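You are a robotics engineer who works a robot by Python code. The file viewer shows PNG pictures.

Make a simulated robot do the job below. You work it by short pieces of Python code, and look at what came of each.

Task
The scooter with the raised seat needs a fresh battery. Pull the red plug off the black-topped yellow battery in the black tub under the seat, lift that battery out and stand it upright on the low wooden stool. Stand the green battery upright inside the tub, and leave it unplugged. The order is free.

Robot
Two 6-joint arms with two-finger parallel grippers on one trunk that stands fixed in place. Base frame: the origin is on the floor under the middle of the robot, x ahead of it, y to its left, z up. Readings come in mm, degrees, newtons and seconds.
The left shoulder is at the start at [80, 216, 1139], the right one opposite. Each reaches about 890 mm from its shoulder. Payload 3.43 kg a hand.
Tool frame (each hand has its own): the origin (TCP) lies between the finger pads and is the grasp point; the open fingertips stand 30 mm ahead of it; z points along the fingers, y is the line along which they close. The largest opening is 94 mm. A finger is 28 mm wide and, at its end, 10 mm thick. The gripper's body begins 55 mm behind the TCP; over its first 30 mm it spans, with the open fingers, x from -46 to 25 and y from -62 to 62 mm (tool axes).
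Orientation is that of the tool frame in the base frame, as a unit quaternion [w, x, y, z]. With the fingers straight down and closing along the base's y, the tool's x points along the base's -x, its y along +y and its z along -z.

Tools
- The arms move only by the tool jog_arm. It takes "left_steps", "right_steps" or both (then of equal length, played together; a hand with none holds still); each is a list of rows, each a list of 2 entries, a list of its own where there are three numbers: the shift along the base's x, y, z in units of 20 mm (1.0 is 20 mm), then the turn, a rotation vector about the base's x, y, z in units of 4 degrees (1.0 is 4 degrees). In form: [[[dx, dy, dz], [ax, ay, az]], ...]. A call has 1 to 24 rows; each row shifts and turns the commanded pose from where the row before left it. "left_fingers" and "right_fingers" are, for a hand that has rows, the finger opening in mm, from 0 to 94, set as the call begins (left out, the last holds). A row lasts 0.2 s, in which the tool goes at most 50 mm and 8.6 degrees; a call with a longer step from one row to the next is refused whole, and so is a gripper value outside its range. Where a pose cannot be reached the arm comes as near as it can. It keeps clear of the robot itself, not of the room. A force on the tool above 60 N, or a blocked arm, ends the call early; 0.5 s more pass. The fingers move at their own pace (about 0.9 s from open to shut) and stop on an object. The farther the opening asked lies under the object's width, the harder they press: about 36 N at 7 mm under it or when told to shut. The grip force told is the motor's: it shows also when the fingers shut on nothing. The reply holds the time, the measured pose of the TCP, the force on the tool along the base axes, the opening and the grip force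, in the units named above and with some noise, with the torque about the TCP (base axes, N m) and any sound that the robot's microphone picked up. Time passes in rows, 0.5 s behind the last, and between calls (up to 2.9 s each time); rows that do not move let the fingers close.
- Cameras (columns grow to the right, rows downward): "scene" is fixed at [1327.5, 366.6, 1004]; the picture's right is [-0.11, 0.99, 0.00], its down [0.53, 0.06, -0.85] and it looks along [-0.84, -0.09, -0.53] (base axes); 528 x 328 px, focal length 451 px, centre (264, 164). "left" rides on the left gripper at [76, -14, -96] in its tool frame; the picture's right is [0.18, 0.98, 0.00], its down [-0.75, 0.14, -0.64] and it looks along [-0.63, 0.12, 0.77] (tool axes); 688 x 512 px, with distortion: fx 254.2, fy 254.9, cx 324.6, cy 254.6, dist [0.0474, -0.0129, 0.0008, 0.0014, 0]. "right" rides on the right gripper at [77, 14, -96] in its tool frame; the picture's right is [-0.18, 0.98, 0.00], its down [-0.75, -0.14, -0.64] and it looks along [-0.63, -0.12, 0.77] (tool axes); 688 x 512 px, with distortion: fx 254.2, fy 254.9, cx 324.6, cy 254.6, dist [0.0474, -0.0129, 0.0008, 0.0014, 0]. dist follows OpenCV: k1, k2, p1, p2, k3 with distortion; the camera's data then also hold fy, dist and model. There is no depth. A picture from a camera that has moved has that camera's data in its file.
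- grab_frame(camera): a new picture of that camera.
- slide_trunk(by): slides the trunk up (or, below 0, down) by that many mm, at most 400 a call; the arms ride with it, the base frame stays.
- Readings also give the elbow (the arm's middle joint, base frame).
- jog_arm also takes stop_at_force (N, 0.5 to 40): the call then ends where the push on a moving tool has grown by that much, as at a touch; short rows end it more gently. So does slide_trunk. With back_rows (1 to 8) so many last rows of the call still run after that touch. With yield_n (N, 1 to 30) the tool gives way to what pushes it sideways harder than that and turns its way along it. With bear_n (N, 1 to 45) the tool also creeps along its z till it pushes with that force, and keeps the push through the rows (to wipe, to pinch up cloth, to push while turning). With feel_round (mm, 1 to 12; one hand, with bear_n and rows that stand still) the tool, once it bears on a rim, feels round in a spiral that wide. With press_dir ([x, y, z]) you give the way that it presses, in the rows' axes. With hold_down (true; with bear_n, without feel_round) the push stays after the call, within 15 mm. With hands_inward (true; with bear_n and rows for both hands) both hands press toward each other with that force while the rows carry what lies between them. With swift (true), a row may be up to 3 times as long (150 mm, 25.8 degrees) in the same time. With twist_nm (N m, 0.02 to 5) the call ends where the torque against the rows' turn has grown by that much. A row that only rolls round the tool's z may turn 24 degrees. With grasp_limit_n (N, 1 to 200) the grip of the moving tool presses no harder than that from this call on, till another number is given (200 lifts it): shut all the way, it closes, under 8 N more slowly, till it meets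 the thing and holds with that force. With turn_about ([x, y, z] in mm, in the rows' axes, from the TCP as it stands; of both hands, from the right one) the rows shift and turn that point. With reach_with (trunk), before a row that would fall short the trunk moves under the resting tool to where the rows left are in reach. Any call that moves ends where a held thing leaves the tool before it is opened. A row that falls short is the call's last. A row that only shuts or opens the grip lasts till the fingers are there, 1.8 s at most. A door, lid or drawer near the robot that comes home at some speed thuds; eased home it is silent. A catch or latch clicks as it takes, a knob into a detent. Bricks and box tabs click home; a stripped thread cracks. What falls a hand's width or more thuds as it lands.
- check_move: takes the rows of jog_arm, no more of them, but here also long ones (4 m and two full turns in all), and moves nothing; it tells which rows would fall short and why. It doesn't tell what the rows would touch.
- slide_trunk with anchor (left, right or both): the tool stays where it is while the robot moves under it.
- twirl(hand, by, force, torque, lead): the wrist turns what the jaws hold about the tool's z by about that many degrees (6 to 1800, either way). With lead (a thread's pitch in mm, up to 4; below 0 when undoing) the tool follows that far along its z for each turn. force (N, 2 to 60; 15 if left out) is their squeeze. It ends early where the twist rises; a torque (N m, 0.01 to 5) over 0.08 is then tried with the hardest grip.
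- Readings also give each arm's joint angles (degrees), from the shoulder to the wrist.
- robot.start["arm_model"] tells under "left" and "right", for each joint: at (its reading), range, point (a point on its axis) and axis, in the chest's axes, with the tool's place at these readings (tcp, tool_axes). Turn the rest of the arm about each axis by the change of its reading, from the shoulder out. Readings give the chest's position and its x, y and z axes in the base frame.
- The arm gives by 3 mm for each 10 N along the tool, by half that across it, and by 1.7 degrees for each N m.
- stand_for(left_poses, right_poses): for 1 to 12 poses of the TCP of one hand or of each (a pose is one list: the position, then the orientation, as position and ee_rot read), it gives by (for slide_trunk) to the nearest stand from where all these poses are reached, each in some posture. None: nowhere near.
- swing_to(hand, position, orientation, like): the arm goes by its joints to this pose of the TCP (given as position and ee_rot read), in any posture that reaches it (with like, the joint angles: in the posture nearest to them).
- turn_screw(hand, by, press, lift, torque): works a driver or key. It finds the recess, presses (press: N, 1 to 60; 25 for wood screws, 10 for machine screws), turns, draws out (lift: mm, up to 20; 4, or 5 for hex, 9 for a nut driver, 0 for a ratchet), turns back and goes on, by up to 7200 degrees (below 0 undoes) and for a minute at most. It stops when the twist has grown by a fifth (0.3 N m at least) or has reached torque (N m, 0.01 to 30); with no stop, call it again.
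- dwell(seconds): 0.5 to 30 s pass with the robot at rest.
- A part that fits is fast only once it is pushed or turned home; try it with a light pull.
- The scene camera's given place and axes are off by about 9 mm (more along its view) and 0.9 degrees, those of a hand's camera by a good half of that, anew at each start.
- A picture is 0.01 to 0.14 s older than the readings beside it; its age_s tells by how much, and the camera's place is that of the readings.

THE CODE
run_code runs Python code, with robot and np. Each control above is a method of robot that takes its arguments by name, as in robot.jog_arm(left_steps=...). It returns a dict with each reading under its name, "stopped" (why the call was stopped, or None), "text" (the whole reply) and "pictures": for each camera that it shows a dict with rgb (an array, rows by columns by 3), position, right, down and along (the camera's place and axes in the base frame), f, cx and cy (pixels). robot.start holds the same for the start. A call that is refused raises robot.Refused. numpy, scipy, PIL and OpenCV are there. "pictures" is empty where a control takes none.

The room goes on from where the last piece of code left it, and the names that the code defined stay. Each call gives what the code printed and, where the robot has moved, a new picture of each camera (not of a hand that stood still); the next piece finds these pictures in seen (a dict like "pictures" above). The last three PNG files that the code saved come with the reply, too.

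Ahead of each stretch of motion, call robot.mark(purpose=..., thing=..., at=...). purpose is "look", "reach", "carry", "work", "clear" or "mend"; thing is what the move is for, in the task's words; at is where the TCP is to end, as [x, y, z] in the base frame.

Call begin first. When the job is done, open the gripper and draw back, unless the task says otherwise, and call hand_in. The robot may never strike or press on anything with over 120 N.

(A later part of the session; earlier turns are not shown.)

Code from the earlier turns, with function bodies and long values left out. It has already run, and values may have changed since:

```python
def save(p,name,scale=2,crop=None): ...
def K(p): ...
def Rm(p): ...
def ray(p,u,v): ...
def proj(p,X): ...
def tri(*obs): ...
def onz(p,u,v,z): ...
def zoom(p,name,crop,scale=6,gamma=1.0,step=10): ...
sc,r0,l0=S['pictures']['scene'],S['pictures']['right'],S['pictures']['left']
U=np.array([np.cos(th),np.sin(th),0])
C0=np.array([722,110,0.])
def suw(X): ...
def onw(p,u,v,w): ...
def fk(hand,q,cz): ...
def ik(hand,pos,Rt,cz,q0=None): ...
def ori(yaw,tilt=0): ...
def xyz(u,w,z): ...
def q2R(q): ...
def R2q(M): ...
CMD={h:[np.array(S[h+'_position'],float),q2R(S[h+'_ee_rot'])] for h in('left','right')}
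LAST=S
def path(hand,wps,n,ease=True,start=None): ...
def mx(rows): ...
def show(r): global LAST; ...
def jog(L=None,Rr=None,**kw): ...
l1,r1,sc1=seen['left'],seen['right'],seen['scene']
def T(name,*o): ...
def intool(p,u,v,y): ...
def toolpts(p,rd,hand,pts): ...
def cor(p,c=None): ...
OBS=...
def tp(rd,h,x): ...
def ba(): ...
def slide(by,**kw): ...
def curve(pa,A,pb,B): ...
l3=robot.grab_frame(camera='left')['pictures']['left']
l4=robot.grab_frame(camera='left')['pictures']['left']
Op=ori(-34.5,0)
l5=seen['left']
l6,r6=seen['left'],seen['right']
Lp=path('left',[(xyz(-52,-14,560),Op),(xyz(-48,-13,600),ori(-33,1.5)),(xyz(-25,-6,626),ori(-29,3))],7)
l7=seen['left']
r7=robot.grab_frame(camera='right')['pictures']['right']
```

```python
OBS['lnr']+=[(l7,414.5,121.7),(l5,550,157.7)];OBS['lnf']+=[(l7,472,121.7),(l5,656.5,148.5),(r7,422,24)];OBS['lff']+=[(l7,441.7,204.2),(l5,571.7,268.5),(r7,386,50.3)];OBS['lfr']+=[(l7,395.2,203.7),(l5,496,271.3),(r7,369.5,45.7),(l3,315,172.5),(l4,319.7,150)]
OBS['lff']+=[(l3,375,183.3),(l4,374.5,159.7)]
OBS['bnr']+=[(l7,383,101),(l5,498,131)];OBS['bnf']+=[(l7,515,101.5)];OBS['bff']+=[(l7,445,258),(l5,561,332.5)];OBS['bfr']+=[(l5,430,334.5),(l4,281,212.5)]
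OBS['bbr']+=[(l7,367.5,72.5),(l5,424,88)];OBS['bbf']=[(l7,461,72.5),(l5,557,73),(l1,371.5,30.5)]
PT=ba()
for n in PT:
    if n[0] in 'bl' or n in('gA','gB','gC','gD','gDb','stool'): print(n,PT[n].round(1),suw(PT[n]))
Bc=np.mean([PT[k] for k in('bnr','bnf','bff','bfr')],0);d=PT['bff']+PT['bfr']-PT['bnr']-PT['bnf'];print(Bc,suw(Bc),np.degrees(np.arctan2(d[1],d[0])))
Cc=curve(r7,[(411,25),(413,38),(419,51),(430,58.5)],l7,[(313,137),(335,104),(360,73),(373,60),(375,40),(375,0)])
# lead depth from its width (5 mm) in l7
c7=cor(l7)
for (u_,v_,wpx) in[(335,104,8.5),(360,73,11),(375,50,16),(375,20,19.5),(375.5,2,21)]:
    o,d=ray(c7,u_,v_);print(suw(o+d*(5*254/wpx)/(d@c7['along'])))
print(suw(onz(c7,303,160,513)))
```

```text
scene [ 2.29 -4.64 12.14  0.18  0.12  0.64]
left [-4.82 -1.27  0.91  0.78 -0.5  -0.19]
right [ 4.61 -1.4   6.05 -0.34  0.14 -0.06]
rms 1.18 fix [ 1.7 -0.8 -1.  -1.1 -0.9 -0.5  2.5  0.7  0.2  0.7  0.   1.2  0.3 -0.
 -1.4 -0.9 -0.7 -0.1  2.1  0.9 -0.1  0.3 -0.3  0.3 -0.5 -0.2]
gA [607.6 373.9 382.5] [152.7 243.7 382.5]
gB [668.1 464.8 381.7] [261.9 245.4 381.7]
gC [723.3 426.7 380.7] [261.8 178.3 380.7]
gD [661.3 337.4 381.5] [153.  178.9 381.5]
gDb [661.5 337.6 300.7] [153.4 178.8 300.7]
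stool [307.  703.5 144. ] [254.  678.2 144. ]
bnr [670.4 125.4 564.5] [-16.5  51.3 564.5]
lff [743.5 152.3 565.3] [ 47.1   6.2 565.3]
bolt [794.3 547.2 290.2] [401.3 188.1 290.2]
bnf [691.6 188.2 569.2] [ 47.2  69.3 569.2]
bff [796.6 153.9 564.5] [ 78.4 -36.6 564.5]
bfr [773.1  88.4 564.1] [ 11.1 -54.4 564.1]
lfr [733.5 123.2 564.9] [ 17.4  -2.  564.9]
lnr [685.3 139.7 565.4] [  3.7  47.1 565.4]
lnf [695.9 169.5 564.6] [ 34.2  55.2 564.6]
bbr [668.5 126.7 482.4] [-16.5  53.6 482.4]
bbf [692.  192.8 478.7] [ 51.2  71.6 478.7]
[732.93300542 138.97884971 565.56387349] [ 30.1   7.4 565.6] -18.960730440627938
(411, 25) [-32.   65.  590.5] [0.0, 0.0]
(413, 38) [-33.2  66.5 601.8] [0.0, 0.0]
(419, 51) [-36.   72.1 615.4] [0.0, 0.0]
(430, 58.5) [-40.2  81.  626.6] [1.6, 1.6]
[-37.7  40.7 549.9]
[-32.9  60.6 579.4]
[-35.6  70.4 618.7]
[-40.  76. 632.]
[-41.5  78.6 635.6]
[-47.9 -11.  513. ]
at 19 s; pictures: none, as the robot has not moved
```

```python
post=[id(x) for x in(l4,l5,l7,r7)]
for k in('lnr','lnf','lff','lfr','bnr','bnf','bff','bfr','bbr','bbf'):
    a=[o for o in OBS[k] if id(o[0]) not in post];b=[o for o in OBS[k] if id(o[0]) in post]
    if len(a)>1: OBS[k]=a
    else: del OBS[k]
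    if len(b)>1: OBS[k+'2']=b
PT=ba()
for n in PT:
    if n[0] in 'bl' or n in('gA','gB','gC','gD','gDb','stool'): print(n,PT[n].round(1),suw(PT[n]))
c7,c5=cor(l7),cor(l5)
for z in (563,565):
    P=np.array([onz(c7,383,101,z),onz(c7,515,101.5,z),onz(c7,445,258,z),onz(c5,430,334.5,z)]);d=P[2]+P[3]-P[0]-P[1]
    print(z,P.mean(0),suw(P.mean(0)),np.degrees(np.arctan2(d[1],d[0])),[round(np.linalg.norm(P[i]-P[(i+1)%4]),1) for i in range(4)])
```

```text
scene [ 2.75 -0.51  9.68  0.38  0.02  0.58]
left [-2.89 -1.97  3.    0.55 -0.86 -0.24]
right [ 4.87 -1.32  3.56 -0.48 -0.12 -0.13]
rms 0.5 fix [-0.1 -1.3 -1.1 -1.3 -1.1 -0.5  0.6  0.2  0.1  0.5 -0.1  1.2 -0.   0.3
  0.1 -0.8  0.5 -0.4  2.5  1.3  0.3  0.4  0.1  0.2 -0.2 -0.2]
gA [608.3 373.3 381.7] [152.6 242.8 381.7]
gB [669.3 464.1 381.3] [262.  244.  381.3]
gC [724.9 426.  380.3] [262.1 176.6 380.3]
gD [662.3 336.8 380.6] [153.1 177.6 380.6]
gDb [662.5 336.7 299.8] [153.1 177.4 299.8]
stool [311.4 700.4 148.4] [254.  672.8 148.4]
bnr [672.3 124.9 564.4] [-15.9  49.4 564.4]
lff [746.2 150.  563.7] [ 46.7   2.7 563.7]
bolt [795.5 545.3 290.6] [400.4 186.  290.6]
bnf [695.8 187.9 563.6] [ 49.3  65.7 563.6]
bff [802.7 150.6 559.5] [ 79.1 -43.5 559.5]
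bfr [774.5  86.7 563.4] [ 10.5 -56.5 563.4]
lfr [736.  121.1 563.2] [ 17.1  -5.3 563.2]
lnr [688.1 138.1 561.2] [  4.   43.8 561.2]
lnf [698.5 167.8 562.2] [ 34.3  52.1 562.2]
bbr [670.6 125.5 481.1] [-16.3  51.2 481.1]
lnr2 [689.1 142.3 560. ] [  8.   45.4 560. ]
lnf2 [698.9 171.5 560.8] [ 37.6  53.8 560.8]
lff2 [746.2 153.6 562.1] [ 49.6   4.7 562.1]
lfr2 [736.  124.3 561.9] [ 19.7  -3.4 561.9]
bnr2 [673.7 127.6 558.9] [-12.8  49.8 558.9]
bff2 [801.9 156.  560. ] [ 83.2 -39.9 560. ]
bfr2 [776.   88.9 561.3] [ 13.2 -56.4 561.3]
bbr2 [672.2 128.6 472.4] [-12.9  51.6 472.4]
bbf2 [697.  197.7 467.9] [ 58.1  70.3 467.9]
563 [734.875 140.45  563.   ] [ 32.4   6.6 563. ] -19.84761839030462 [np.float64(67.1), np.float64(109.2), np.float64(71.2), np.float64(107.6)]
565 [733.2 140.  565. ] [ 31.1   7.8 565. ] -20.070552820035097 [np.float64(66.3), np.float64(107.8), np.float64(71.0), np.float64(105.0)]
at 19 s; pictures: none, as the robot has not moved
```

```python
Ob=ori(-19.8,5)
bc=np.array([736.5,141.0,543.0]);tcp=bc-Ob[:,2]*15
Lp=path('left',[(tcp+[-8,-12,62],ori(-22,4.5)),(tcp+[0,0,38],Ob),(tcp,Ob)],10)
print(tcp,mx(Lp[0]),[suw(p).tolist() for p in Lp[1]],robot.check_move(left_steps=Lp[0])['text'])
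robot.mark(purpose='reach',thing='black-topped yellow battery',at=tcp.round().tolist())
r=jog(Lp,left_fingers=92)
```

```text
[735.26995257 141.44284433 557.94292047] (np.float64(17.9), np.float64(2.5)) [[-25.0, -6.0, 626.0], [-20.2, -4.3, 625.9], [-11.0, -1.2, 625.5], [1.3, 2.7, 624.2], [14.8, 6.0, 621.3], [25.8, 7.1, 614.1], [33.3, 6.9, 597.9], [33.4, 6.9, 582.7], [33.4, 6.9, 570.6], [33.4, 6.9, 562.2], [33.4, 6.9, 557.9]] every row is in reach
stopped None
left [734.7, 142.2, 559.7] [ 33.7   7.8 559.7] F [-0.4, 0.0, -0.4] T [0.0, 0.0, -0.04] open 91.6 0.1 q [-6.1, 56.5, 0.0, 43.5, 1.1, -95.3, -13.2]
right [521.1, -38.9, 752.6] [-236.5   81.2  752.6] F [-0.5, 0.5, 0.1] T [0.01, -0.02, -0.02] open 94.2 0.1 q [-21.9, 14.5, 0.0, 141.2, -0.1, -92.7, -0.1]
chest [0.2, 0.5, 915.2] ["left joints allow a turn about the tool's z of: [150.0, -180.0]"]
at 22 s; pictures: scene, left
```

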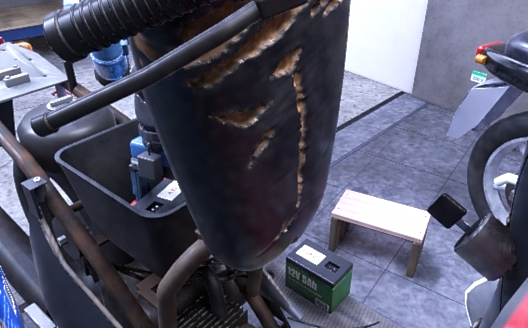

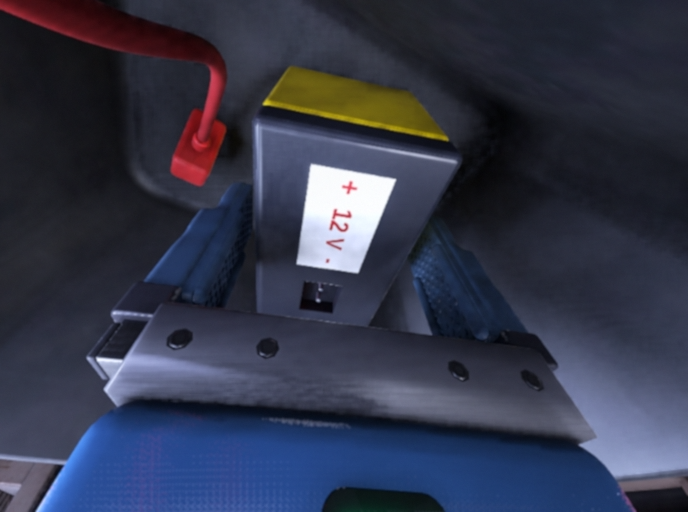

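```python
l8=seen['left'];l8['cam']='left';RD8=LAST
cs=cor(sc);SP=np.array([onz(cs,*uv,148) for uv in[(346,188.5),(331,212),(421.5,239.5),(431,212)]]);print(SP,SP.mean(0),np.degrees(np.arctan2(*(SP[2]-SP[1])[1::-1])))
st=[np.array([735.3,141.4,745.]),Ob]
wps=[(xyz(75,120,745),ori(-8,5)),(xyz(120,240,715),ori(8,5)),(xyz(160,420,580),ori(35,5)),(np.array([260,595,430.]),ori(60,5)),(np.array([203,603,370.]),ori(68,5))]
Lp=path('left',wps,24,start=st);print(mx(Lp[0]))
for cz in(1102,1130):
    q=None
    for p,o in list(zip(Lp[1],Lp[2]))[::2]:
        q,e=ik('left',p,o,cz,q);print(cz,p.round(),suw(p),q,e)
```

```text
[[ 78.3 500.4 148. ]
 [209.3 448.8 148. ]
 [311.4 699.4 148. ]
 [180.3 751.7 148. ]] [194.825 600.075 148.   ] 67.8329279312352
(np.float64(41.7), np.float64(4.9))
1102 [735. 141. 745.] [ 33.4   6.8 745. ] [ -6.1  56.6   0.   42.8   1.2 -94.6 -13.6] 0.0
1102 [718. 166. 745.] [ 43.8  35.4 745. ] [ -4.1  51.2   0.   53.5   1.1 -99.9 -12.5] 0.0
1102 [677. 224. 745.] [ 68.1 101.3 745. ] [   1.1   42.6    0.    70.1    1.  -107.8  -10.7] 0.0
1102 [632. 290. 737.] [ 97.  176.2 736.6] [   7.9   35.4    0.    81.9    0.8 -112.3   -8.3] 0.0
1102 [587. 351. 712.] [122.3 247.6 711.9] [  15.2   29.     0.    88.3    0.6 -112.3   -5.9] 0.0
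1102 [545. 403. 671.] [141.  312.2 670.7] [  22.1   23.2    0.    90.     0.3 -108.2   -3.4] 0.0
1102 [501. 449. 617.] [154.7 374.2 616.9] [ 2.910e+01  1.820e+01  0.000e+00  8.770e+01  1.000e-01 -1.009e+02
 -1.000e+00] 0.0
1102 [453. 490. 568.] [160.9 437.6 568.1] [ 36.4  14.4   0.   84.4  -0.  -93.8   0.5] 0.0
1102 [395. 531. 527.] [162.  508.  526.5] [ 45.1  11.7   0.   80.7   0.1 -87.3  -1. ] 0.0
1102 [333. 568. 486.] [157.  579.7 485.7] [ 54.4  10.5   0.   74.8   0.3 -80.3  -3.2] 0.0
1102 [272. 592. 441.] [142.6 643.6 440.7] [ 63.1  10.8   0.   66.    0.4 -71.9  -4.8] 0.0
1102 [223. 601. 393.] [122.5 689.2 392.9] [ 69.8  12.9   0.   53.7   0.5 -61.6  -4.9] 0.0
1102 [203. 603. 370.] [112.3 707.  370. ] [ 72.6  15.1   0.   45.6   0.5 -55.7  -4.8] 0.0
1130 [735. 141. 745.] [ 33.4   6.8 745. ] [ -6.1  56.5   0.   37.9   1.2 -89.6 -13.7] 0.0
1130 [718. 166. 745.] [ 43.8  35.4 745. ] [ -4.1  50.5   0.   49.9   1.1 -95.5 -12.6] 0.0
1130 [677. 224. 745.] [ 68.1 101.3 745. ] [   1.1   41.3    0.    67.4    1.  -103.8  -10.8] 0.0
1130 [632. 290. 737.] [ 97.  176.2 736.6] [   7.9   33.9    0.    79.3    0.8 -108.2   -8.3] 0.0
1130 [587. 351. 712.] [122.3 247.6 711.9] [  15.2   27.6    0.    85.4    0.6 -108.    -5.9] 0.0
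1130 [545. 403. 671.] [141.  312.2 670.7] [  22.1   22.1    0.    86.6    0.3 -103.7   -3.5] 0.0
1130 [501. 449. 617.] [154.7 374.2 616.9] [ 29.1  17.7   0.   83.4   0.1 -96.1  -1. ] 0.0
1130 [453. 490. 568.] [160.9 437.6 568.1] [ 36.4  14.4   0.   79.3  -0.  -88.7   0.5] 0.0
1130 [395. 531. 527.] [162.  508.  526.5] [ 45.1  12.2   0.   74.8   0.1 -82.1  -1. ] 0.0
1130 [333. 568. 486.] [157.  579.7 485.7] [ 54.4  11.8   0.   67.9   0.3 -74.7  -3.2] 0.0
1130 [272. 592. 441.] [142.6 643.6 440.7] [ 63.1  13.1   0.   57.5   0.4 -65.6  -4.8] 0.0
1130 [223. 601. 393.] [122.5 689.2 392.9] [ 69.8  17.2   0.   41.2   0.5 -53.4  -5. ] 0.0
1130 [203. 603. 370.] [112.3 707.  370. ] [ 72.6  22.3   0.   27.1   0.6 -44.4  -5. ] 0.0
at 22 s; pictures: none, as the robot has not moved
```

```python
robot.mark(purpose='carry',thing='black-topped yellow battery',at=[195,600,226])
r=jog(path('left',[(CMD['left'][0],None)],1),left_fingers=0)
if 64<r['left_opening']<74:
    r=slide(190)
```

```text
stopped None
left [734.8, 141.2, 559.7] [ 33.    7.1 559.7] F [0.2, -3.7, 0.3] T [0.11, 0.29, 0.07] open 74.4 36.5 q [-6.2, 56.7, 0.0, 43.2, 1.2, -95.2, -13.2]
right [521.1, -38.8, 752.6] [-236.4   81.3  752.6] F [0.0, 0.4, 0.3] T [-0.03, -0.01, -0.03] open 94.2 0.0 q [-21.9, 14.5, 0.0, 141.1, -0.1, -92.7, -0.1]
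chest [0.2, 0.4, 915.2] ["left joints allow a turn about the tool's z of: [150.0, -180.0]"]
at 23 s; pictures: scene, left
```

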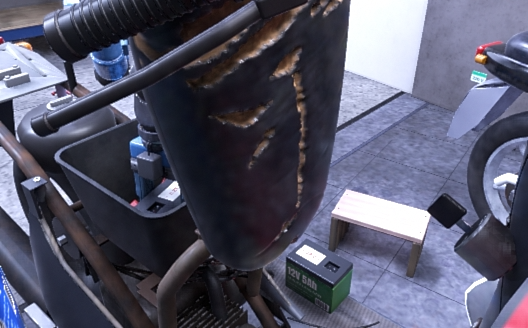

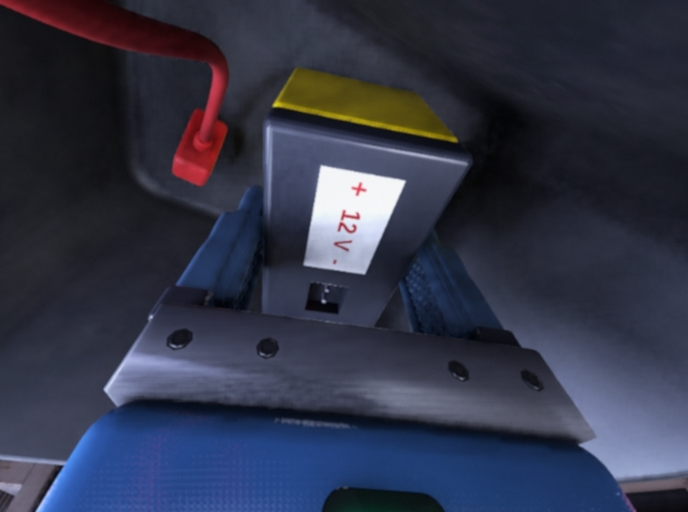

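```python
g=robot.grab_frame(camera='left');print(g['text'])
l9=g['pictures']['left'];l9['cam']='left'
zoom(l9,'a.png',(160,50,520,350),3.5,0.6,20)
```

```text
taken
at 23 s; pictures: a.png
```

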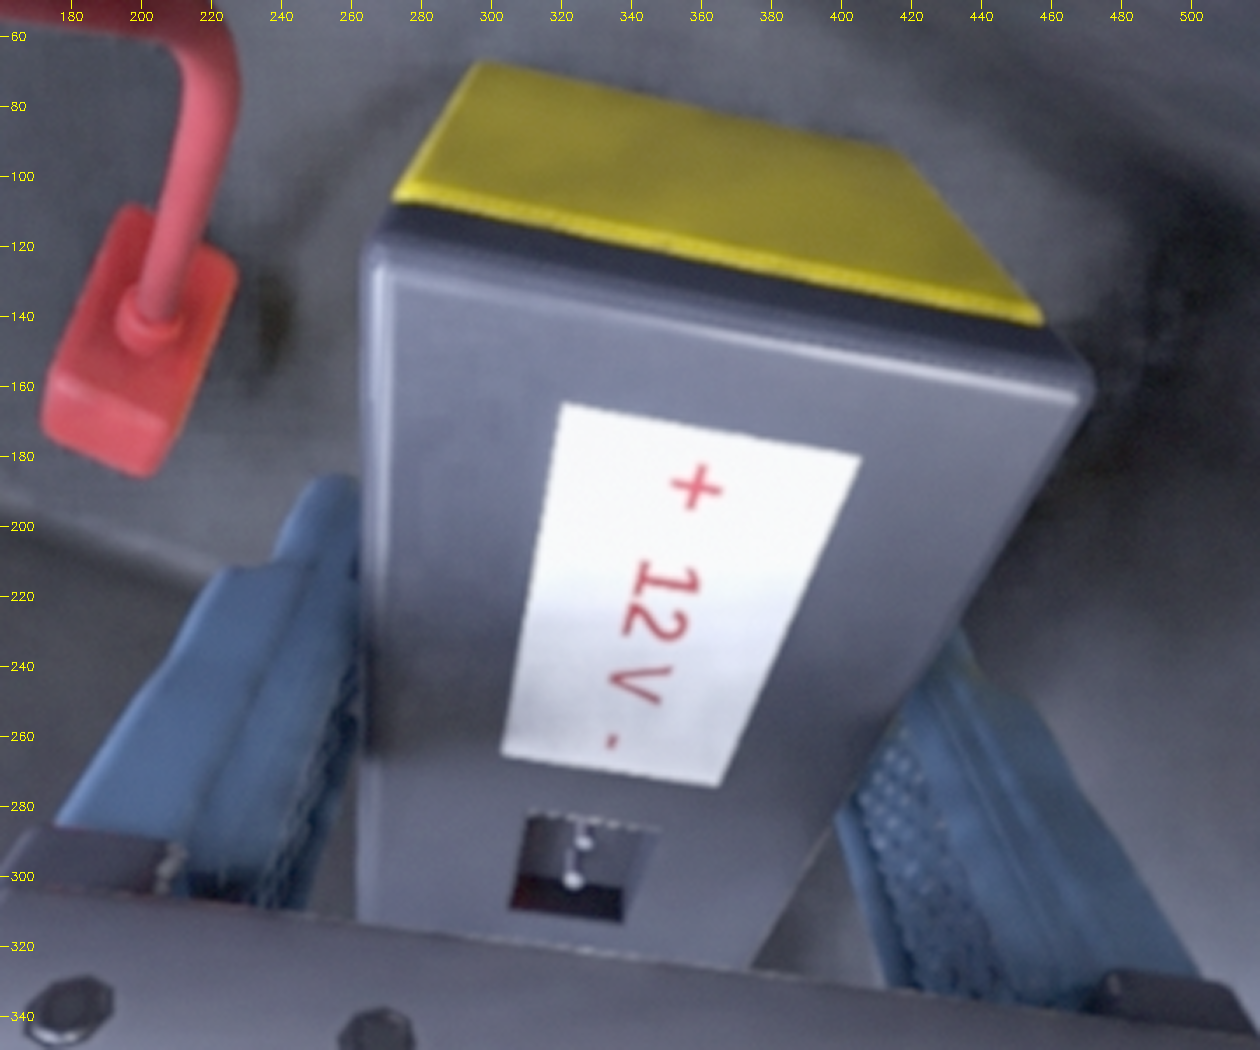

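```python
r=slide(190)
```

```text
stopped None
left [736.4, 141.9, 747.4] [ 34.4   6.2 747.4] F [-0.4, -1.1, -15.0] T [0.02, -0.01, 0.01] open 74.4 36.4 q [-6.1, 56.6, 0.0, 43.0, 1.2, -95.0, -13.2]
right [521.6, -38.6, 941.8] [-236.    81.   941.8] F [-0.3, -0.2, -0.1] T [-0.02, -0.03, -0.01] open 94.2 0.0 q [-22.0, 14.4, 0.0, 141.1, -0.1, -92.5, -0.1]
chest [2.0, 0.9, 1105.7] []
at 26 s; pictures: scene, right, left
```

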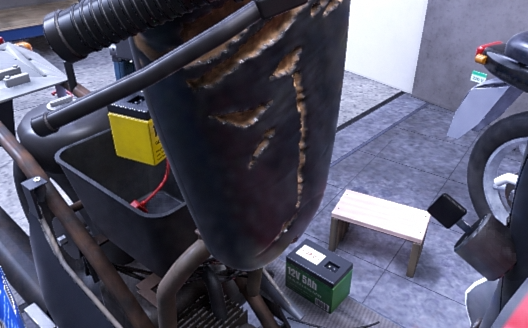

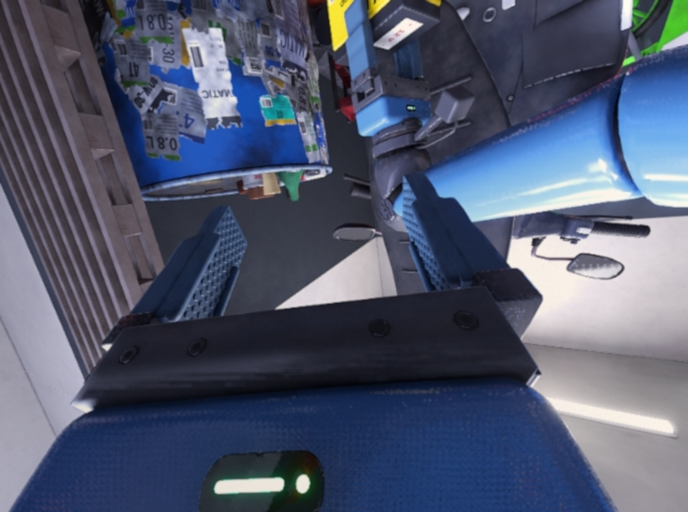

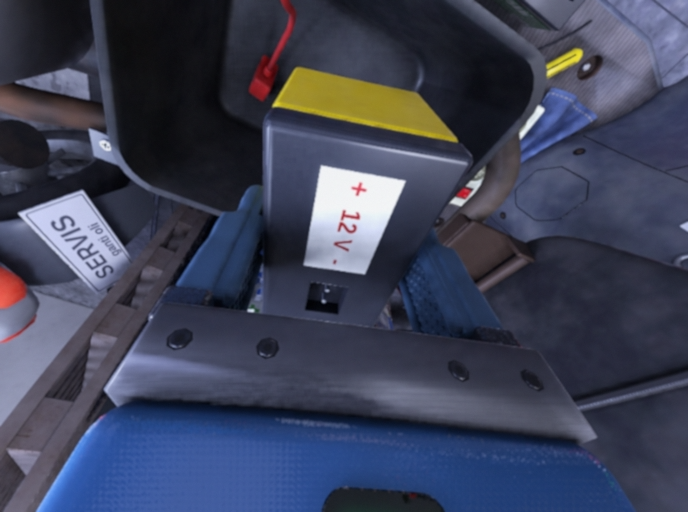

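```python
l10=seen['left'];l10['cam']='left'
wps=[(xyz(72,120,748),ori(-8,5)),(xyz(112,245,720),ori(8,5)),(xyz(150,420,590),ori(35,5)),(np.array([255,590,435.]),ori(60,5)),(np.array([196,600,370.]),ori(68,5))]
Lp=path('left',wps,24);print(mx(Lp[0]))
ck=robot.check_move(left_steps=Lp[0])['text'];print(ck)
if 'every row' in ck:
    robot.mark(purpose='carry',thing='black-topped yellow battery',at=[195,600,226])
    r=jog(Lp)
```

```text
(np.float64(41.9), np.float64(4.9))
every row is in reach
stopped None
left [195.5, 600.5, 371.0] [106.  711.7 371. ] F [0.1, 0.0, -14.7] T [0.02, 0.0, 0.01] open 74.4 36.1 q [73.4, 13.9, 0.0, 47.4, 0.4, -56.4, -5.4]
right [521.7, -37.9, 943.8] [-235.3   81.3  943.8] F [-0.5, -0.2, 0.0] T [-0.03, 0.0, -0.01] open 94.2 0.1 q [-22.0, 14.4, 0.0, 141.1, -0.1, -92.6, -0.1]
chest [1.5, 2.0, 1105.9] ["left joints allow a turn about the tool's z of: [160.0, -170.0]"]
at 31 s; pictures: scene, left
```

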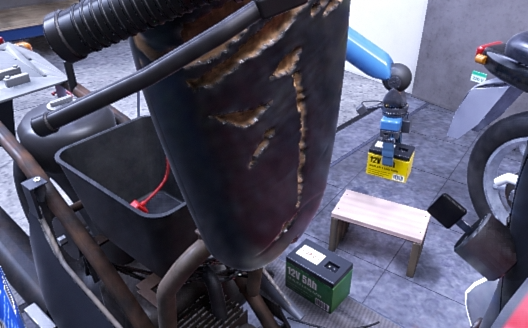

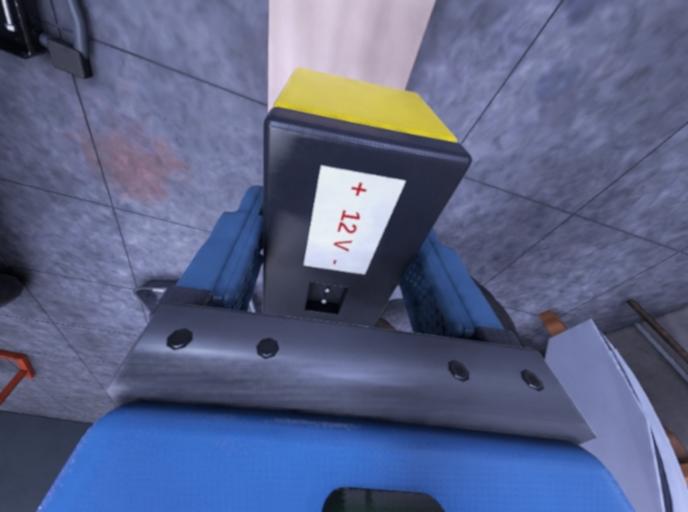

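```python
l11=seen['left'];l11['cam']='left';c=cor(l11)
E=np.array([onz(c,*uv,148) for uv in[(269,2),(267.5,100),(435,2),(407,86)]]);print(E)
a=np.radians(68);ax=np.array([np.cos(a),np.sin(a),0]);ay=np.array([-np.sin(a),np.cos(a),0])
print(((E-LAST['left_position'])@ax).round(),((E-LAST['left_position'])@ay).round())
```

```text
[[236.7 505.7 148. ]
 [264.1 573.5 148. ]
 [ 99.2 534.8 148. ]
 [120.3 590.4 148. ]]
[-72.   1. -97. -38.] [-74. -74.  65.  66.]
at 31 s; pictures: none, as the robot has not moved
```

```python
r=slide(-127)
r=slide(-35,stop_at_force=9)
```

```text
stopped None
left [194.9, 599.0, 245.2] [104.4 711.4 245.2] F [-0.1, -0.6, -15.7] T [-0.03, 0.03, -0.01] open 74.4 36.1 q [73.5, 14.1, 0.0, 46.5, 0.4, -55.9, -5.5]
right [520.6, -37.5, 818.6] [-235.6   82.4  818.6] F [0.1, 0.3, 0.5] T [-0.02, 0.01, -0.02] open 94.2 0.1 q [-21.8, 14.1, 0.0, 141.1, 0.0, -92.3, -0.2]
chest [1.6, 2.0, 980.5] []
stopped the force on the tool changed by as much as was asked; the commanded pose is now the measured one
left [196.1, 597.5, 231.1] [103.9 709.5 231.1] F [-0.3, 0.6, -14.5] T [-0.02, 0.02, 0.02] open 74.4 35.8 q [73.4, 13.9, 0.0, 46.9, 0.4, -56.1, -5.5]
right [519.5, -38.0, 801.9] [-236.7   83.1  801.9] F [0.3, 0.0, -0.3] T [-0.02, -0.02, 0.03] open 94.2 0.0 q [-21.9, 13.7, 0.0, 141.1, 0.0, -91.9, -0.1]
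chest [0.1, 2.3, 966.0] ['stopped: the force on the tool changed by as much as was asked; the commanded pose is now the measured one']
at 35 s; pictures: scene, right, left
```

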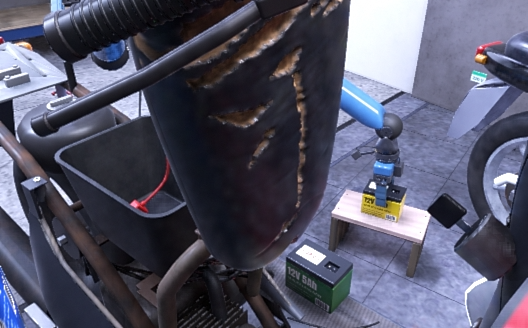

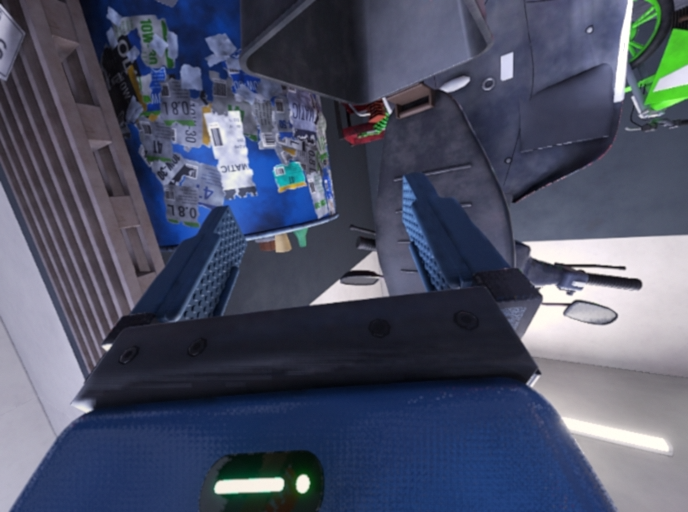

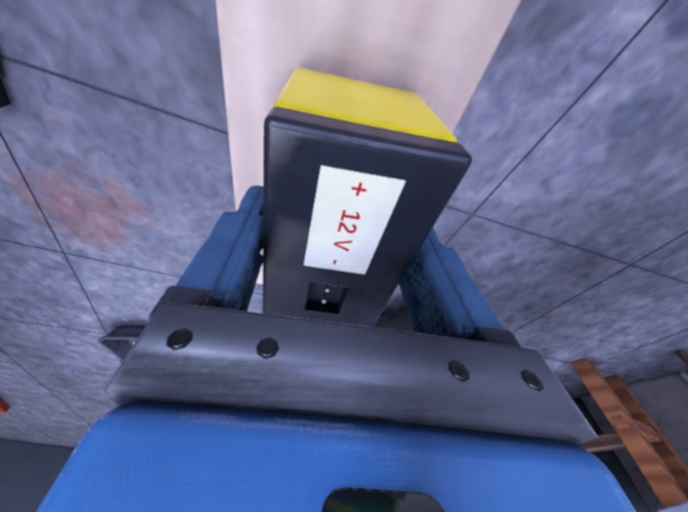

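```python
r=jog(path('left',[(CMD['left'][0]+[0,0,-3],None)],2,ease=False))
```

```text
stopped None
left [195.9, 600.1, 230.9] [105.9 711.2 230.9] F [-1.1, 0.2, -10.1] T [-0.1, -0.12, 0.02] open 74.4 35.8 q [73.5, 14.4, 0.0, 46.1, 0.6, -55.7, -5.7]
right [519.5, -39.4, 801.5] [-237.8   82.3  801.5] F [0.1, 0.6, -0.4] T [0.03, -0.04, 0.0] open 94.2 0.1 q [-21.9, 13.8, 0.0, 141.0, 0.0, -91.9, -0.1]
chest [-0.2, 0.0, 967.4] ["left joints allow a turn about the tool's z of: [160.0, -170.0]"]
at 36 s; pictures: scene
```

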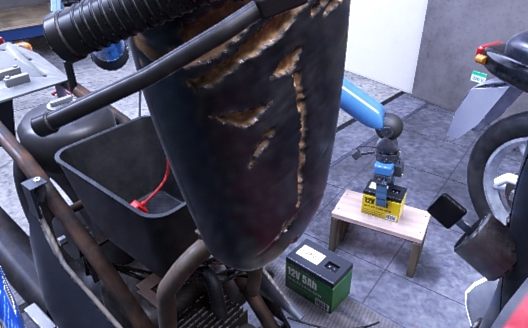

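```python
_=curve(l0,[(5,178),(40,184.5),(80,197),(120,210),(160,224),(180,231)],r0,[(298,177),(340,174),(380,170),(403,177),(435,187),(465,199),(483,207)])
print('tip',suw(tri((cor(sc),300,317),(cor(r0),491,207))[0]))
gc=np.mean([PT[k] for k in('gA','gB','gC','gD')],0);print(gc,suw(gc))
Ogr=ori(55.5,5)
gt=np.array([gc[0],gc[1],gc[2]-18])-Ogr[:,2]*15
p0=CMD['left'][0]
wps=[(p0+[0,0,55],None),(p0+[45,-18,125],ori(66,5)),(np.array([470,490,455.]),ori(60,5)),(gt+[0,0,92],Ogr)]
Lp=path('left',wps,17);print(gt,mx(Lp[0]),robot.check_move(left_steps=Lp[0])['text'])
q=None
for p,o in list(zip(Lp[1],Lp[2]))[1::2]:
    q,e=ik('left',p,o,967,q);print(p.round(),suw(p),q,e,suw(fk('left',q,967)[2][3]))
```

```text
(5, 178) [-99.7 160.7 462.9] [0.0, 0.0]
(40, 184.5) [-78.3 156.  440.7] [0.1, 0.1]
(80, 197) [-41.2 155.5 424.6] [0.1, 0.1]
(120, 210) [  2.8 154.5 405.9] [0.1, 0.1]
(160, 224) [ 57.1 152.1 384.6] [0.2, 0.2]
(180, 231) [ 88.6 149.3 370.3] [0.0, 0.0]
tip [223.9 137.3 298. ]
[666.21255793 400.02694009 380.97705512] [207.4 210.2 381. ]
[665.47207458 398.94953014 377.91997559] (np.float64(47.1), np.float64(1.0)) every row is in reach
[196. 600. 237.] [105.9 711.  237.3] [ 73.4  13.6   0.   48.3   0.6 -56.9  -5.7] 0.0 [-161.4  626.2  623.7]
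[197. 599. 291.] [106.2 709.5 291.4] [ 73.2   7.9   0.   67.1   0.5 -70.1  -5.6] 0.0 [-194.4  615.3  613.4]
[251. 578. 359.] [119.  652.8 359.4] [ 64.6   4.7   0.   83.8  -0.1 -83.5   1. ] 0.0 [-211.   599.5  609.1]
[321. 550. 405.] [136.  579.6 405.1] [ 53.8   6.1   0.   90.2  -0.9 -91.4   9.8] 0.0 [-201.5  586.7  610.8]
[403. 518. 439.] [155.5 494.3 439.5] [ 42.4  11.2   0.   89.9  -1.7 -96.4  19. ] 0.0 [-172.9  564.8  618.9]
[484. 484. 457.] [173.3 408.3 456.7] [ 32.7  18.5   0.   82.7  -2.3 -96.8  26.7] 0.0 [-138.4  530.8  635.3]
[563. 448. 465.] [188.7 322.1 465.3] [ 24.6  27.8   0.   69.8  -2.7 -93.4  32.9] 0.0 [-103.7  485.4  664. ]
[635. 414. 469.] [201.1 244.3 469.5] [ 18.6  39.1   0.   51.2  -3.  -86.3  37.7] 0.0 [-71.1 434.5 709.4]
[665. 399. 470.] [206.1 210.2 469.9] [ 16.3  46.3   0.   37.7  -3.2 -80.2  39.6] 0.0 [-53.9 407.2 743.7]
at 36 s; pictures: scene
```

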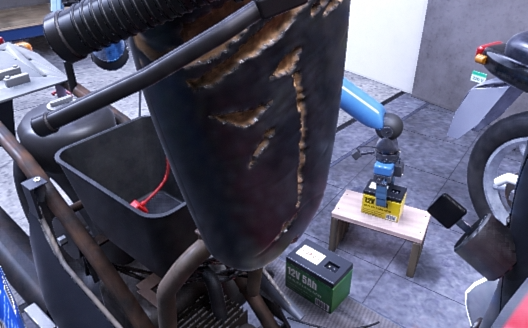

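```python
robot.mark(purpose='clear',thing='black-topped yellow battery',at=(p0+[0,0,55]).round().tolist())
r=jog(path('left',[(CMD['left'][0],None)],1),left_fingers=94)
wps=[(p0+[0,0,58],None),(p0+[45,-18,125],ori(66,5)),(np.array([470,490,445.]),ori(60,5)),(gt+[0,0,75],Ogr)]
Lp=path('left',wps,18);print(mx(Lp[0]))
robot.mark(purpose='reach',thing='green battery',at=gt.round().tolist())
if r['left_opening']>90: r=jog(Lp)
```

```text
stopped None
left [196.2, 600.4, 232.6] [106.3 711.1 232.6] F [0.6, -0.3, -0.4] T [0.0, -0.02, 0.04] open 93.7 0.0 q [73.4, 14.4, 0.0, 46.0, 0.4, -55.7, -5.5]
right [519.9, -40.3, 801.6] [-238.3   81.4  801.6] F [-0.4, 0.3, -0.3] T [0.02, 0.01, 0.01] open 94.2 0.1 q [-21.9, 13.8, 0.0, 141.0, 0.0, -91.9, -0.1]
chest [-0.3, 0.5, 968.1] ["left joints allow a turn about the tool's z of: [160.0, -170.0]"]
(np.float64(43.9), np.float64(1.0))
stopped None
left [666.0, 398.6, 456.3] [206.1 209.6 456.3] F [-0.6, 0.0, -0.1] T [0.04, 0.02, 0.01] open 93.7 0.0 q [16.3, 47.6, 0.0, 32.7, -3.2, -76.7, 39.9]
right [520.0, -40.3, 801.8] [-238.3   81.3  801.8] F [0.0, -0.7, 0.4] T [0.01, -0.02, 0.01] open 94.2 0.1 q [-21.9, 13.8, 0.0, 141.0, 0.0, -91.9, -0.1]
chest [-0.2, 0.3, 968.1] ["left joints allow a turn about the tool's z of: [210.0, -130.0]"]
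at 41 s; pictures: scene, left
```

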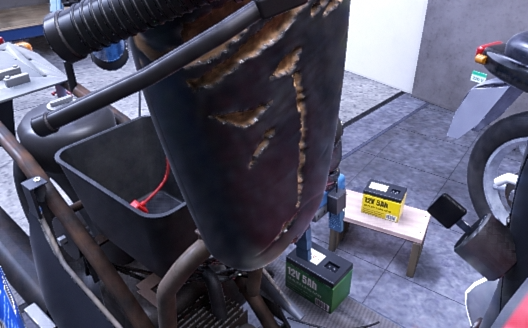

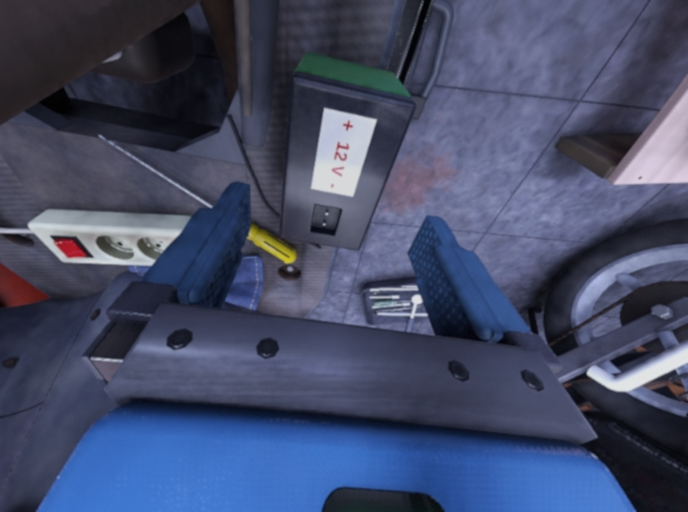

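```python
l12=seen['left'];l12['cam']='left';RD12=LAST
zoom(l12,'a.png',(260,40,440,270),5,0.7)
c=cor(l12)
for z in (378,381,384):
    P=np.array([onz(c,*uv,z) for uv in[(294,74),(414.5,101.5),(358.5,249),(279.5,239)]]);d=P[2]+P[3]-P[0]-P[1]
    print(z,P.mean(0),suw(P.mean(0)),np.degrees(np.arctan2(d[1],d[0])).round(1),[round(np.linalg.norm(P[i]-P[(i+1)%4]),1) for i in range(4)])
    P=np.array([onz(c,*uv,z) for uv in[(324.5,108),(377,119.5),(353.5,196),(311,188.5)]]);d=P[2]+P[3]-P[0]-P[1]
    print('  label',suw(P.mean(0)),np.degrees(np.arctan2(d[1],d[0])).round(1),[round(np.linalg.norm(P[i]-P[(i+1)%4]),1) for i in range(4)])
c=cor(l9);t9=np.array([734.8,141.2,559.7]);a=np.radians(-19.8);ax=np.array([np.cos(a),np.sin(a),0]);ay=np.array([-np.sin(a),np.cos(a),0])
for z in (560,563,566):
    P=np.array([onz(c,*uv,z) for uv in[(320,164.5),(405.5,180),(365,274.5),(302.7,265)]]);d=P[2]+P[3]-P[0]-P[1]
    print('yellow label in grip',z,((P.mean(0)-t9)@ax).round(1),((P.mean(0)-t9)@ay).round(1),np.degrees(np.arctan2(d[1],d[0])).round(1),[round(np.linalg.norm(P[i]-P[(i+1)%4]),1) for i in range(4)])
```

```text
378 [669.05 402.75 378.  ] [211.3 209.5 378. ] 55.0 [np.float64(67.6), np.float64(114.1), np.float64(69.0), np.float64(117.0)]
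  label [191.8 210.3 378. ] 54.9 [np.float64(31.4), np.float64(51.7), np.float64(31.4), np.float64(51.9)]
381 [668.4   401.275 381.   ] [209.7 209.2 381. ] 55.0 [np.float64(66.4), np.float64(112.1), np.float64(67.7), np.float64(114.8)]
  label [190.5 210.  381. ] 54.9 [np.float64(30.8), np.float64(50.7), np.float64(30.8), np.float64(51.0)]
384 [667.775 399.75  384.   ] [208.1 208.8 384. ] 55.0 [np.float64(65.1), np.float64(110.0), np.float64(66.5), np.float64(112.7)]
  label [189.3 209.6 384. ] 55.0 [np.float64(30.2), np.float64(49.8), np.float64(30.4), np.float64(50.0)]
yellow label in grip 560 -16.1 2.3 -19.2 [np.float64(31.6), np.float64(52.8), np.float64(32.0), np.float64(52.3)]
yellow label in grip 563 -18.4 1.7 -19.2 [np.float64(30.4), np.float64(51.0), np.float64(30.8), np.float64(50.5)]
yellow label in grip 566 -20.7 1.0 -19.2 [np.float64(29.3), np.float64(49.0), np.float64(29.8), np.float64(48.7)]
at 41 s; pictures: a.png
```

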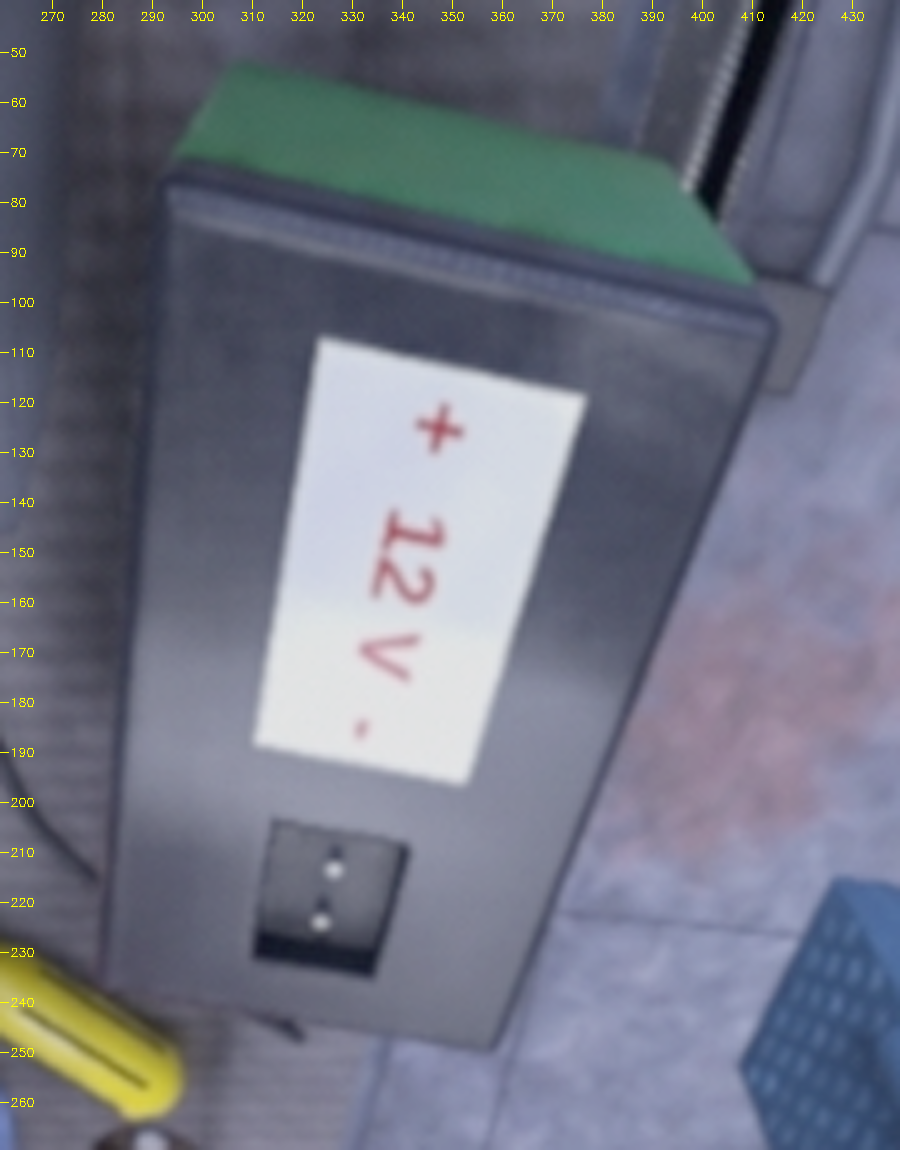

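```python
r=slide(-78)
if not r['stopped'] and np.linalg.norm(r['left_force'])<3:
    robot.mark(purpose='carry',thing='green battery',at=xyz(45,8,560).round().tolist())
    r=jog(path('left',[(CMD['left'][0],None)],1),left_fingers=0)
```

```text
stopped None
left [664.7, 397.2, 378.6] [204.2 209.9 378.6] F [-0.5, 0.7, 0.0] T [0.02, -0.02, 0.0] open 93.7 0.0 q [16.3, 47.4, 0.0, 33.2, -3.1, -76.9, 39.8]
right [518.9, -39.0, 725.1] [-237.8   83.   725.1] F [1.2, 0.6, 0.3] T [0.01, 0.0, 0.03] open 94.2 0.0 q [-21.9, 13.9, 0.0, 141.1, -0.1, -92.0, -0.1]
chest [-0.7, 0.5, 888.7] []
stopped None
left [665.5, 397.8, 377.7] [205.2 209.6 377.7] F [4.2, 0.6, 0.3] T [-0.13, 0.17, -0.01] open 74.3 35.8 q [16.2, 47.9, 0.0, 32.2, -3.3, -76.6, 39.9]
right [519.8, -40.0, 724.4] [-238.1   81.7  724.4] F [0.1, -0.6, -0.5] T [-0.03, -0.04, 0.02] open 94.2 0.0 q [-22.0, 13.8, 0.0, 141.1, -0.1, -91.9, -0.1]
chest [1.1, 1.8, 887.8] ["left joints allow a turn about the tool's z of: [210.0, -130.0]"]
at 44 s; pictures: scene, right, left
```

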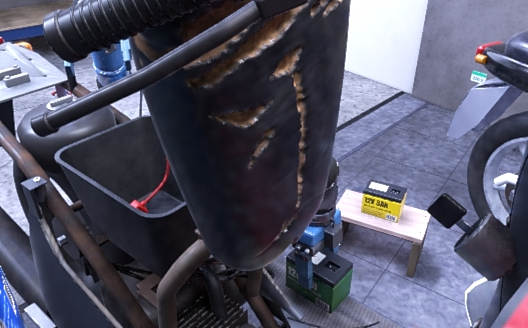

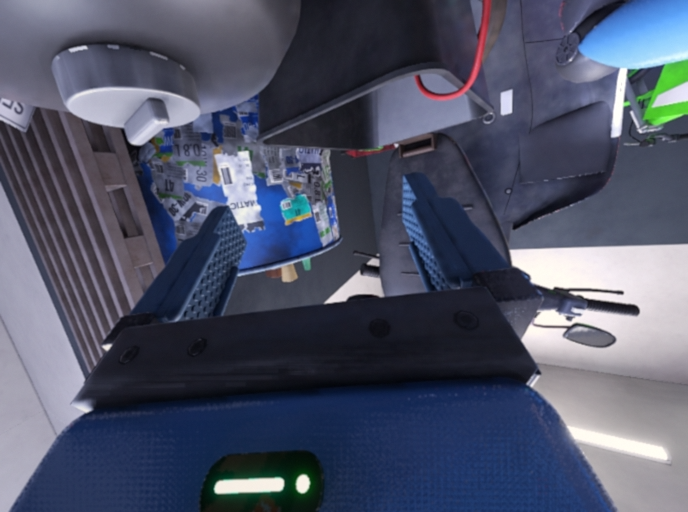

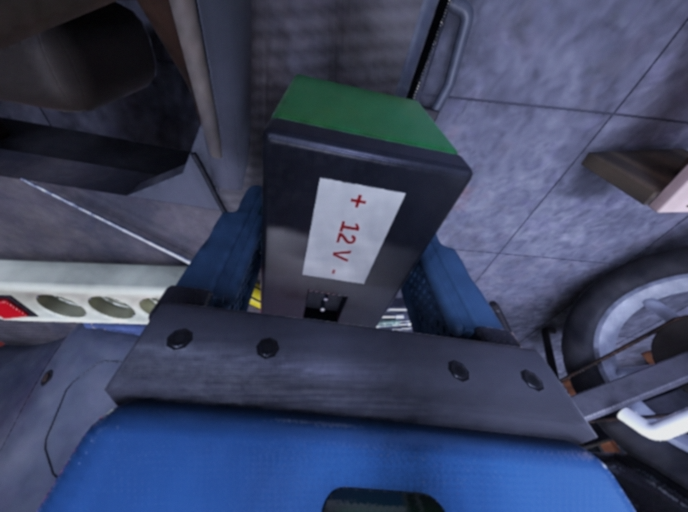

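```python
def onu(p,u,v,uu):
    o,d=ray(p,u,v);t=(uu-(o-C0)@U)/(d@U);return o+t*d
c=cor(r1)
for uv in[(464,2),(485,40),(503,80),(512,110),(516,135),(516,175)]: print(uv,[suw(onu(c,*uv,uu)) for uu in(215,240,265)])
c=cor(l1)
for uv in[(530,153),(560,150),(620,152),(686,160)]: print(uv,[suw(onu(c,*uv,uu)) for uu in(215,240,265)])
Ot=ori(-30,5)
st=[CMD['left'][0]+[0,0,218],CMD['left'][1]]
wps=[(xyz(165,222,680),ori(42,5)),(xyz(110,195,742),ori(18,5)),(xyz(60,105,750),ori(-10,5)),(xyz(41,10,738),Ot)]
Lp=path('left',wps,18,start=st);print(mx(Lp[0]))
q=None
for p,o in list(zip(Lp[1],Lp[2]))[::1]:
    q,e=ik('left',p,o,1106,q)
    cs_=np.array([suw(p+o@np.array([a-7,b,80])) for a in(-57,57) for b in(-36,36)])
    print(suw(p),q,e,'min w',cs_[:,1].min(),'max u',cs_[:,0].max(),'z',cs_[:,2].min())
```

```text
(464, 2) [array([215. ,  61.1, 702.9]), array([240. ,  56.4, 691.3]), array([265. ,  51.8, 679.7])]
(485, 40) [array([215. ,  88.3, 765.3]), array([240. ,  84.9, 756.6]), array([265. ,  81.5, 747.9])]
(503, 80) [array([215. , 111.3, 828.2]), array([240. , 108.9, 822.4]), array([265. , 106.6, 816.6])]
(512, 110) [array([215. , 122.9, 873.7]), array([240. , 121.1, 870. ]), array([265. , 119.4, 866.3])]
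(516, 135) [array([215. , 128.4, 911.1]), array([240. , 126.9, 909.1]), array([265. , 125.4, 907.2])]
(516, 175) [array([215. , 129.3, 971.6]), array([240. , 127.8, 972.4]), array([265. , 126.3, 973.3])]
(530, 153) [array([215. ,  35.9, 673.1]), array([240. ,  23.7, 643.6]), array([265. ,  11.6, 614.1])]
(560, 150) [array([215. ,  54. , 699.8]), array([240. ,  43.9, 673.3]), array([265. ,  33.8, 646.9])]
(620, 152) [array([215. ,  76.7, 743.1]), array([240. ,  69.2, 721.7]), array([265. ,  61.7, 700.2])]
(686, 160) [array([215. ,  91.8, 778.2]), array([240. ,  86.1, 760.7]), array([265. ,  80.4, 743.2])]
(np.float64(30.6), np.float64(6.0))
[206.1 210.2 592.9] [ 16.3  48.    0.   31.4  -3.3 -75.6  39.9] 0.0 min w 174.2 max u 276.8 z 508.9
[202.6 212.3 601.7] [ 16.3  45.4   0.   38.2  -3.1 -79.7  38.5] 0.0 min w 174.9 max u 274.0 z 517.7
[195.3 216.2 618.8] [ 16.2  41.9   0.   47.9  -2.9 -85.7  36. ] 0.0 min w 176.0 max u 268.0 z 534.7
[184.3 220.6 642.7] [ 15.9  38.7   0.   58.1  -2.7 -92.5  32.5] 0.0 min w 176.4 max u 258.8 z 558.6
[170.5 222.8 669.9] [ 15.3  36.4   0.   67.   -2.4 -99.   28.3] 0.0 min w 173.5 max u 247.0 z 585.9
[158.4 219.9 691.4] [  14.5   35.5    0.    72.4   -2.1 -103.4   23.7] 0.0 min w 165.0 max u 236.5 z 607.3
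[145.2 214.7 711.4] [  13.3   35.1    0.    76.8   -1.7 -107.2   18.8] 0.0 min w 154.1 max u 224.4 z 627.4
[131.  207.8 728.4] [  12.    35.     0.    80.3   -1.4 -110.4   14.3] 0.0 min w 142.2 max u 210.4 z 644.3
[116.6 199.4 739.5] [  10.4   34.8    0.    82.7   -1.  -112.6    9.9] 0.0 min w 129.5 max u 195.3 z 655.5
[102.8 189.  743.6] [   8.8   34.7    0.    83.7   -0.6 -113.4    5.8] 0.0 min w 115.5 max u 179.9 z 659.5
[ 90.8 173.3 746.2] [   6.9   35.4    0.    83.    -0.2 -113.4    1.8] 0.0 min w 97.2 max u 165.5 z 662.1
[ 80.2 153.6 748.2] [   4.9   36.8    0.    80.8    0.2 -112.6   -2. ] 0.0 min w 75.5 max u 151.7 z 664.1
[ 70.5 131.4 749.5] [   2.9   38.7    0.    77.5    0.6 -111.2   -5.8] 0.0 min w 52.2 max u 138.1 z 665.4
[ 61.4 108.5 750. ] [   0.9   40.9    0.    73.4    0.9 -109.5   -9.7] 0.0 min w 29.1 max u 124.3 z 665.9
[ 53.3  84.3 749. ] [  -0.9   43.7    0.    68.1    1.3 -106.9  -13.7] 0.0 min w 5.7 max u 110.7 z 665.0
[ 47.3  56.5 745.7] [  -2.7   47.6    0.    60.     1.6 -102.9  -18. ] 0.0 min w -20.7 max u 98.8 z 661.7
[ 43.9  33.8 742.2] [ -3.9  51.6   0.   51.6   1.9 -98.5 -21.3] 0.0 min w -41.7 max u 90.5 z 658.1
[ 41.9  18.  739.4] [ -4.7  55.    0.   44.3   2.  -94.7 -23.6] 0.0 min w -56.1 max u 85.1 z 655.4
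[ 41.  10. 738.] [ -5.1  57.1   0.   39.8   2.1 -92.4 -24.7] 0.0 min w -63.3 max u 82.4 z 653.9
at 44 s; pictures: none, as the robot has not moved
```

```python
r=slide(218)
if not r['stopped'] and r['left_force'][2]<-11 and r['left_opening']>70:
    wps=[(xyz(165,222,682),ori(42,5)),(xyz(110,195,745),ori(18,5)),(xyz(60,105,752),ori(-10,5)),(xyz(42,13,738),Ot)]
    Lp=path('left',wps,18);ck=robot.check_move(left_steps=Lp[0])['text'];print(ck)
    if 'every row' in ck: r=jog(Lp)
```

```text
stopped None
left [665.2, 398.8, 594.5] [205.8 210.4 594.5] F [-0.4, -0.3, -14.6] T [-0.06, 0.02, 0.01] open 74.3 35.9 q [16.3, 47.4, 0.0, 32.9, -3.2, -76.8, 39.8]
right [521.4, -38.7, 940.0] [-236.2   81.1  940. ] F [-0.1, -0.6, 0.4] T [-0.02, 0.02, -0.01] open 94.2 0.0 q [-21.9, 13.5, 0.0, 141.0, 0.0, -91.5, -0.1]
chest [3.5, 2.1, 1107.4] []
every row is in reach
stopped None
left [734.5, 152.0, 741.2] [ 41.7  13.5 741.2] F [0.2, -0.9, -15.3] T [0.02, 0.05, 0.0] open 74.3 35.6 q [-5.0, 56.2, 0.0, 42.1, 2.0, -94.2, -24.9]
right [521.3, -39.0, 941.4] [-236.5   81.   941.4] F [-0.2, 0.3, -0.1] T [-0.02, -0.04, 0.0] open 94.2 0.0 q [-21.9, 13.6, 0.0, 141.0, 0.0, -91.6, -0.1]
chest [2.2, -0.4, 1108.6] ["left joints allow a turn about the tool's z of: [140.0, -190.0]"]
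at 52 s; pictures: scene, right, left
```

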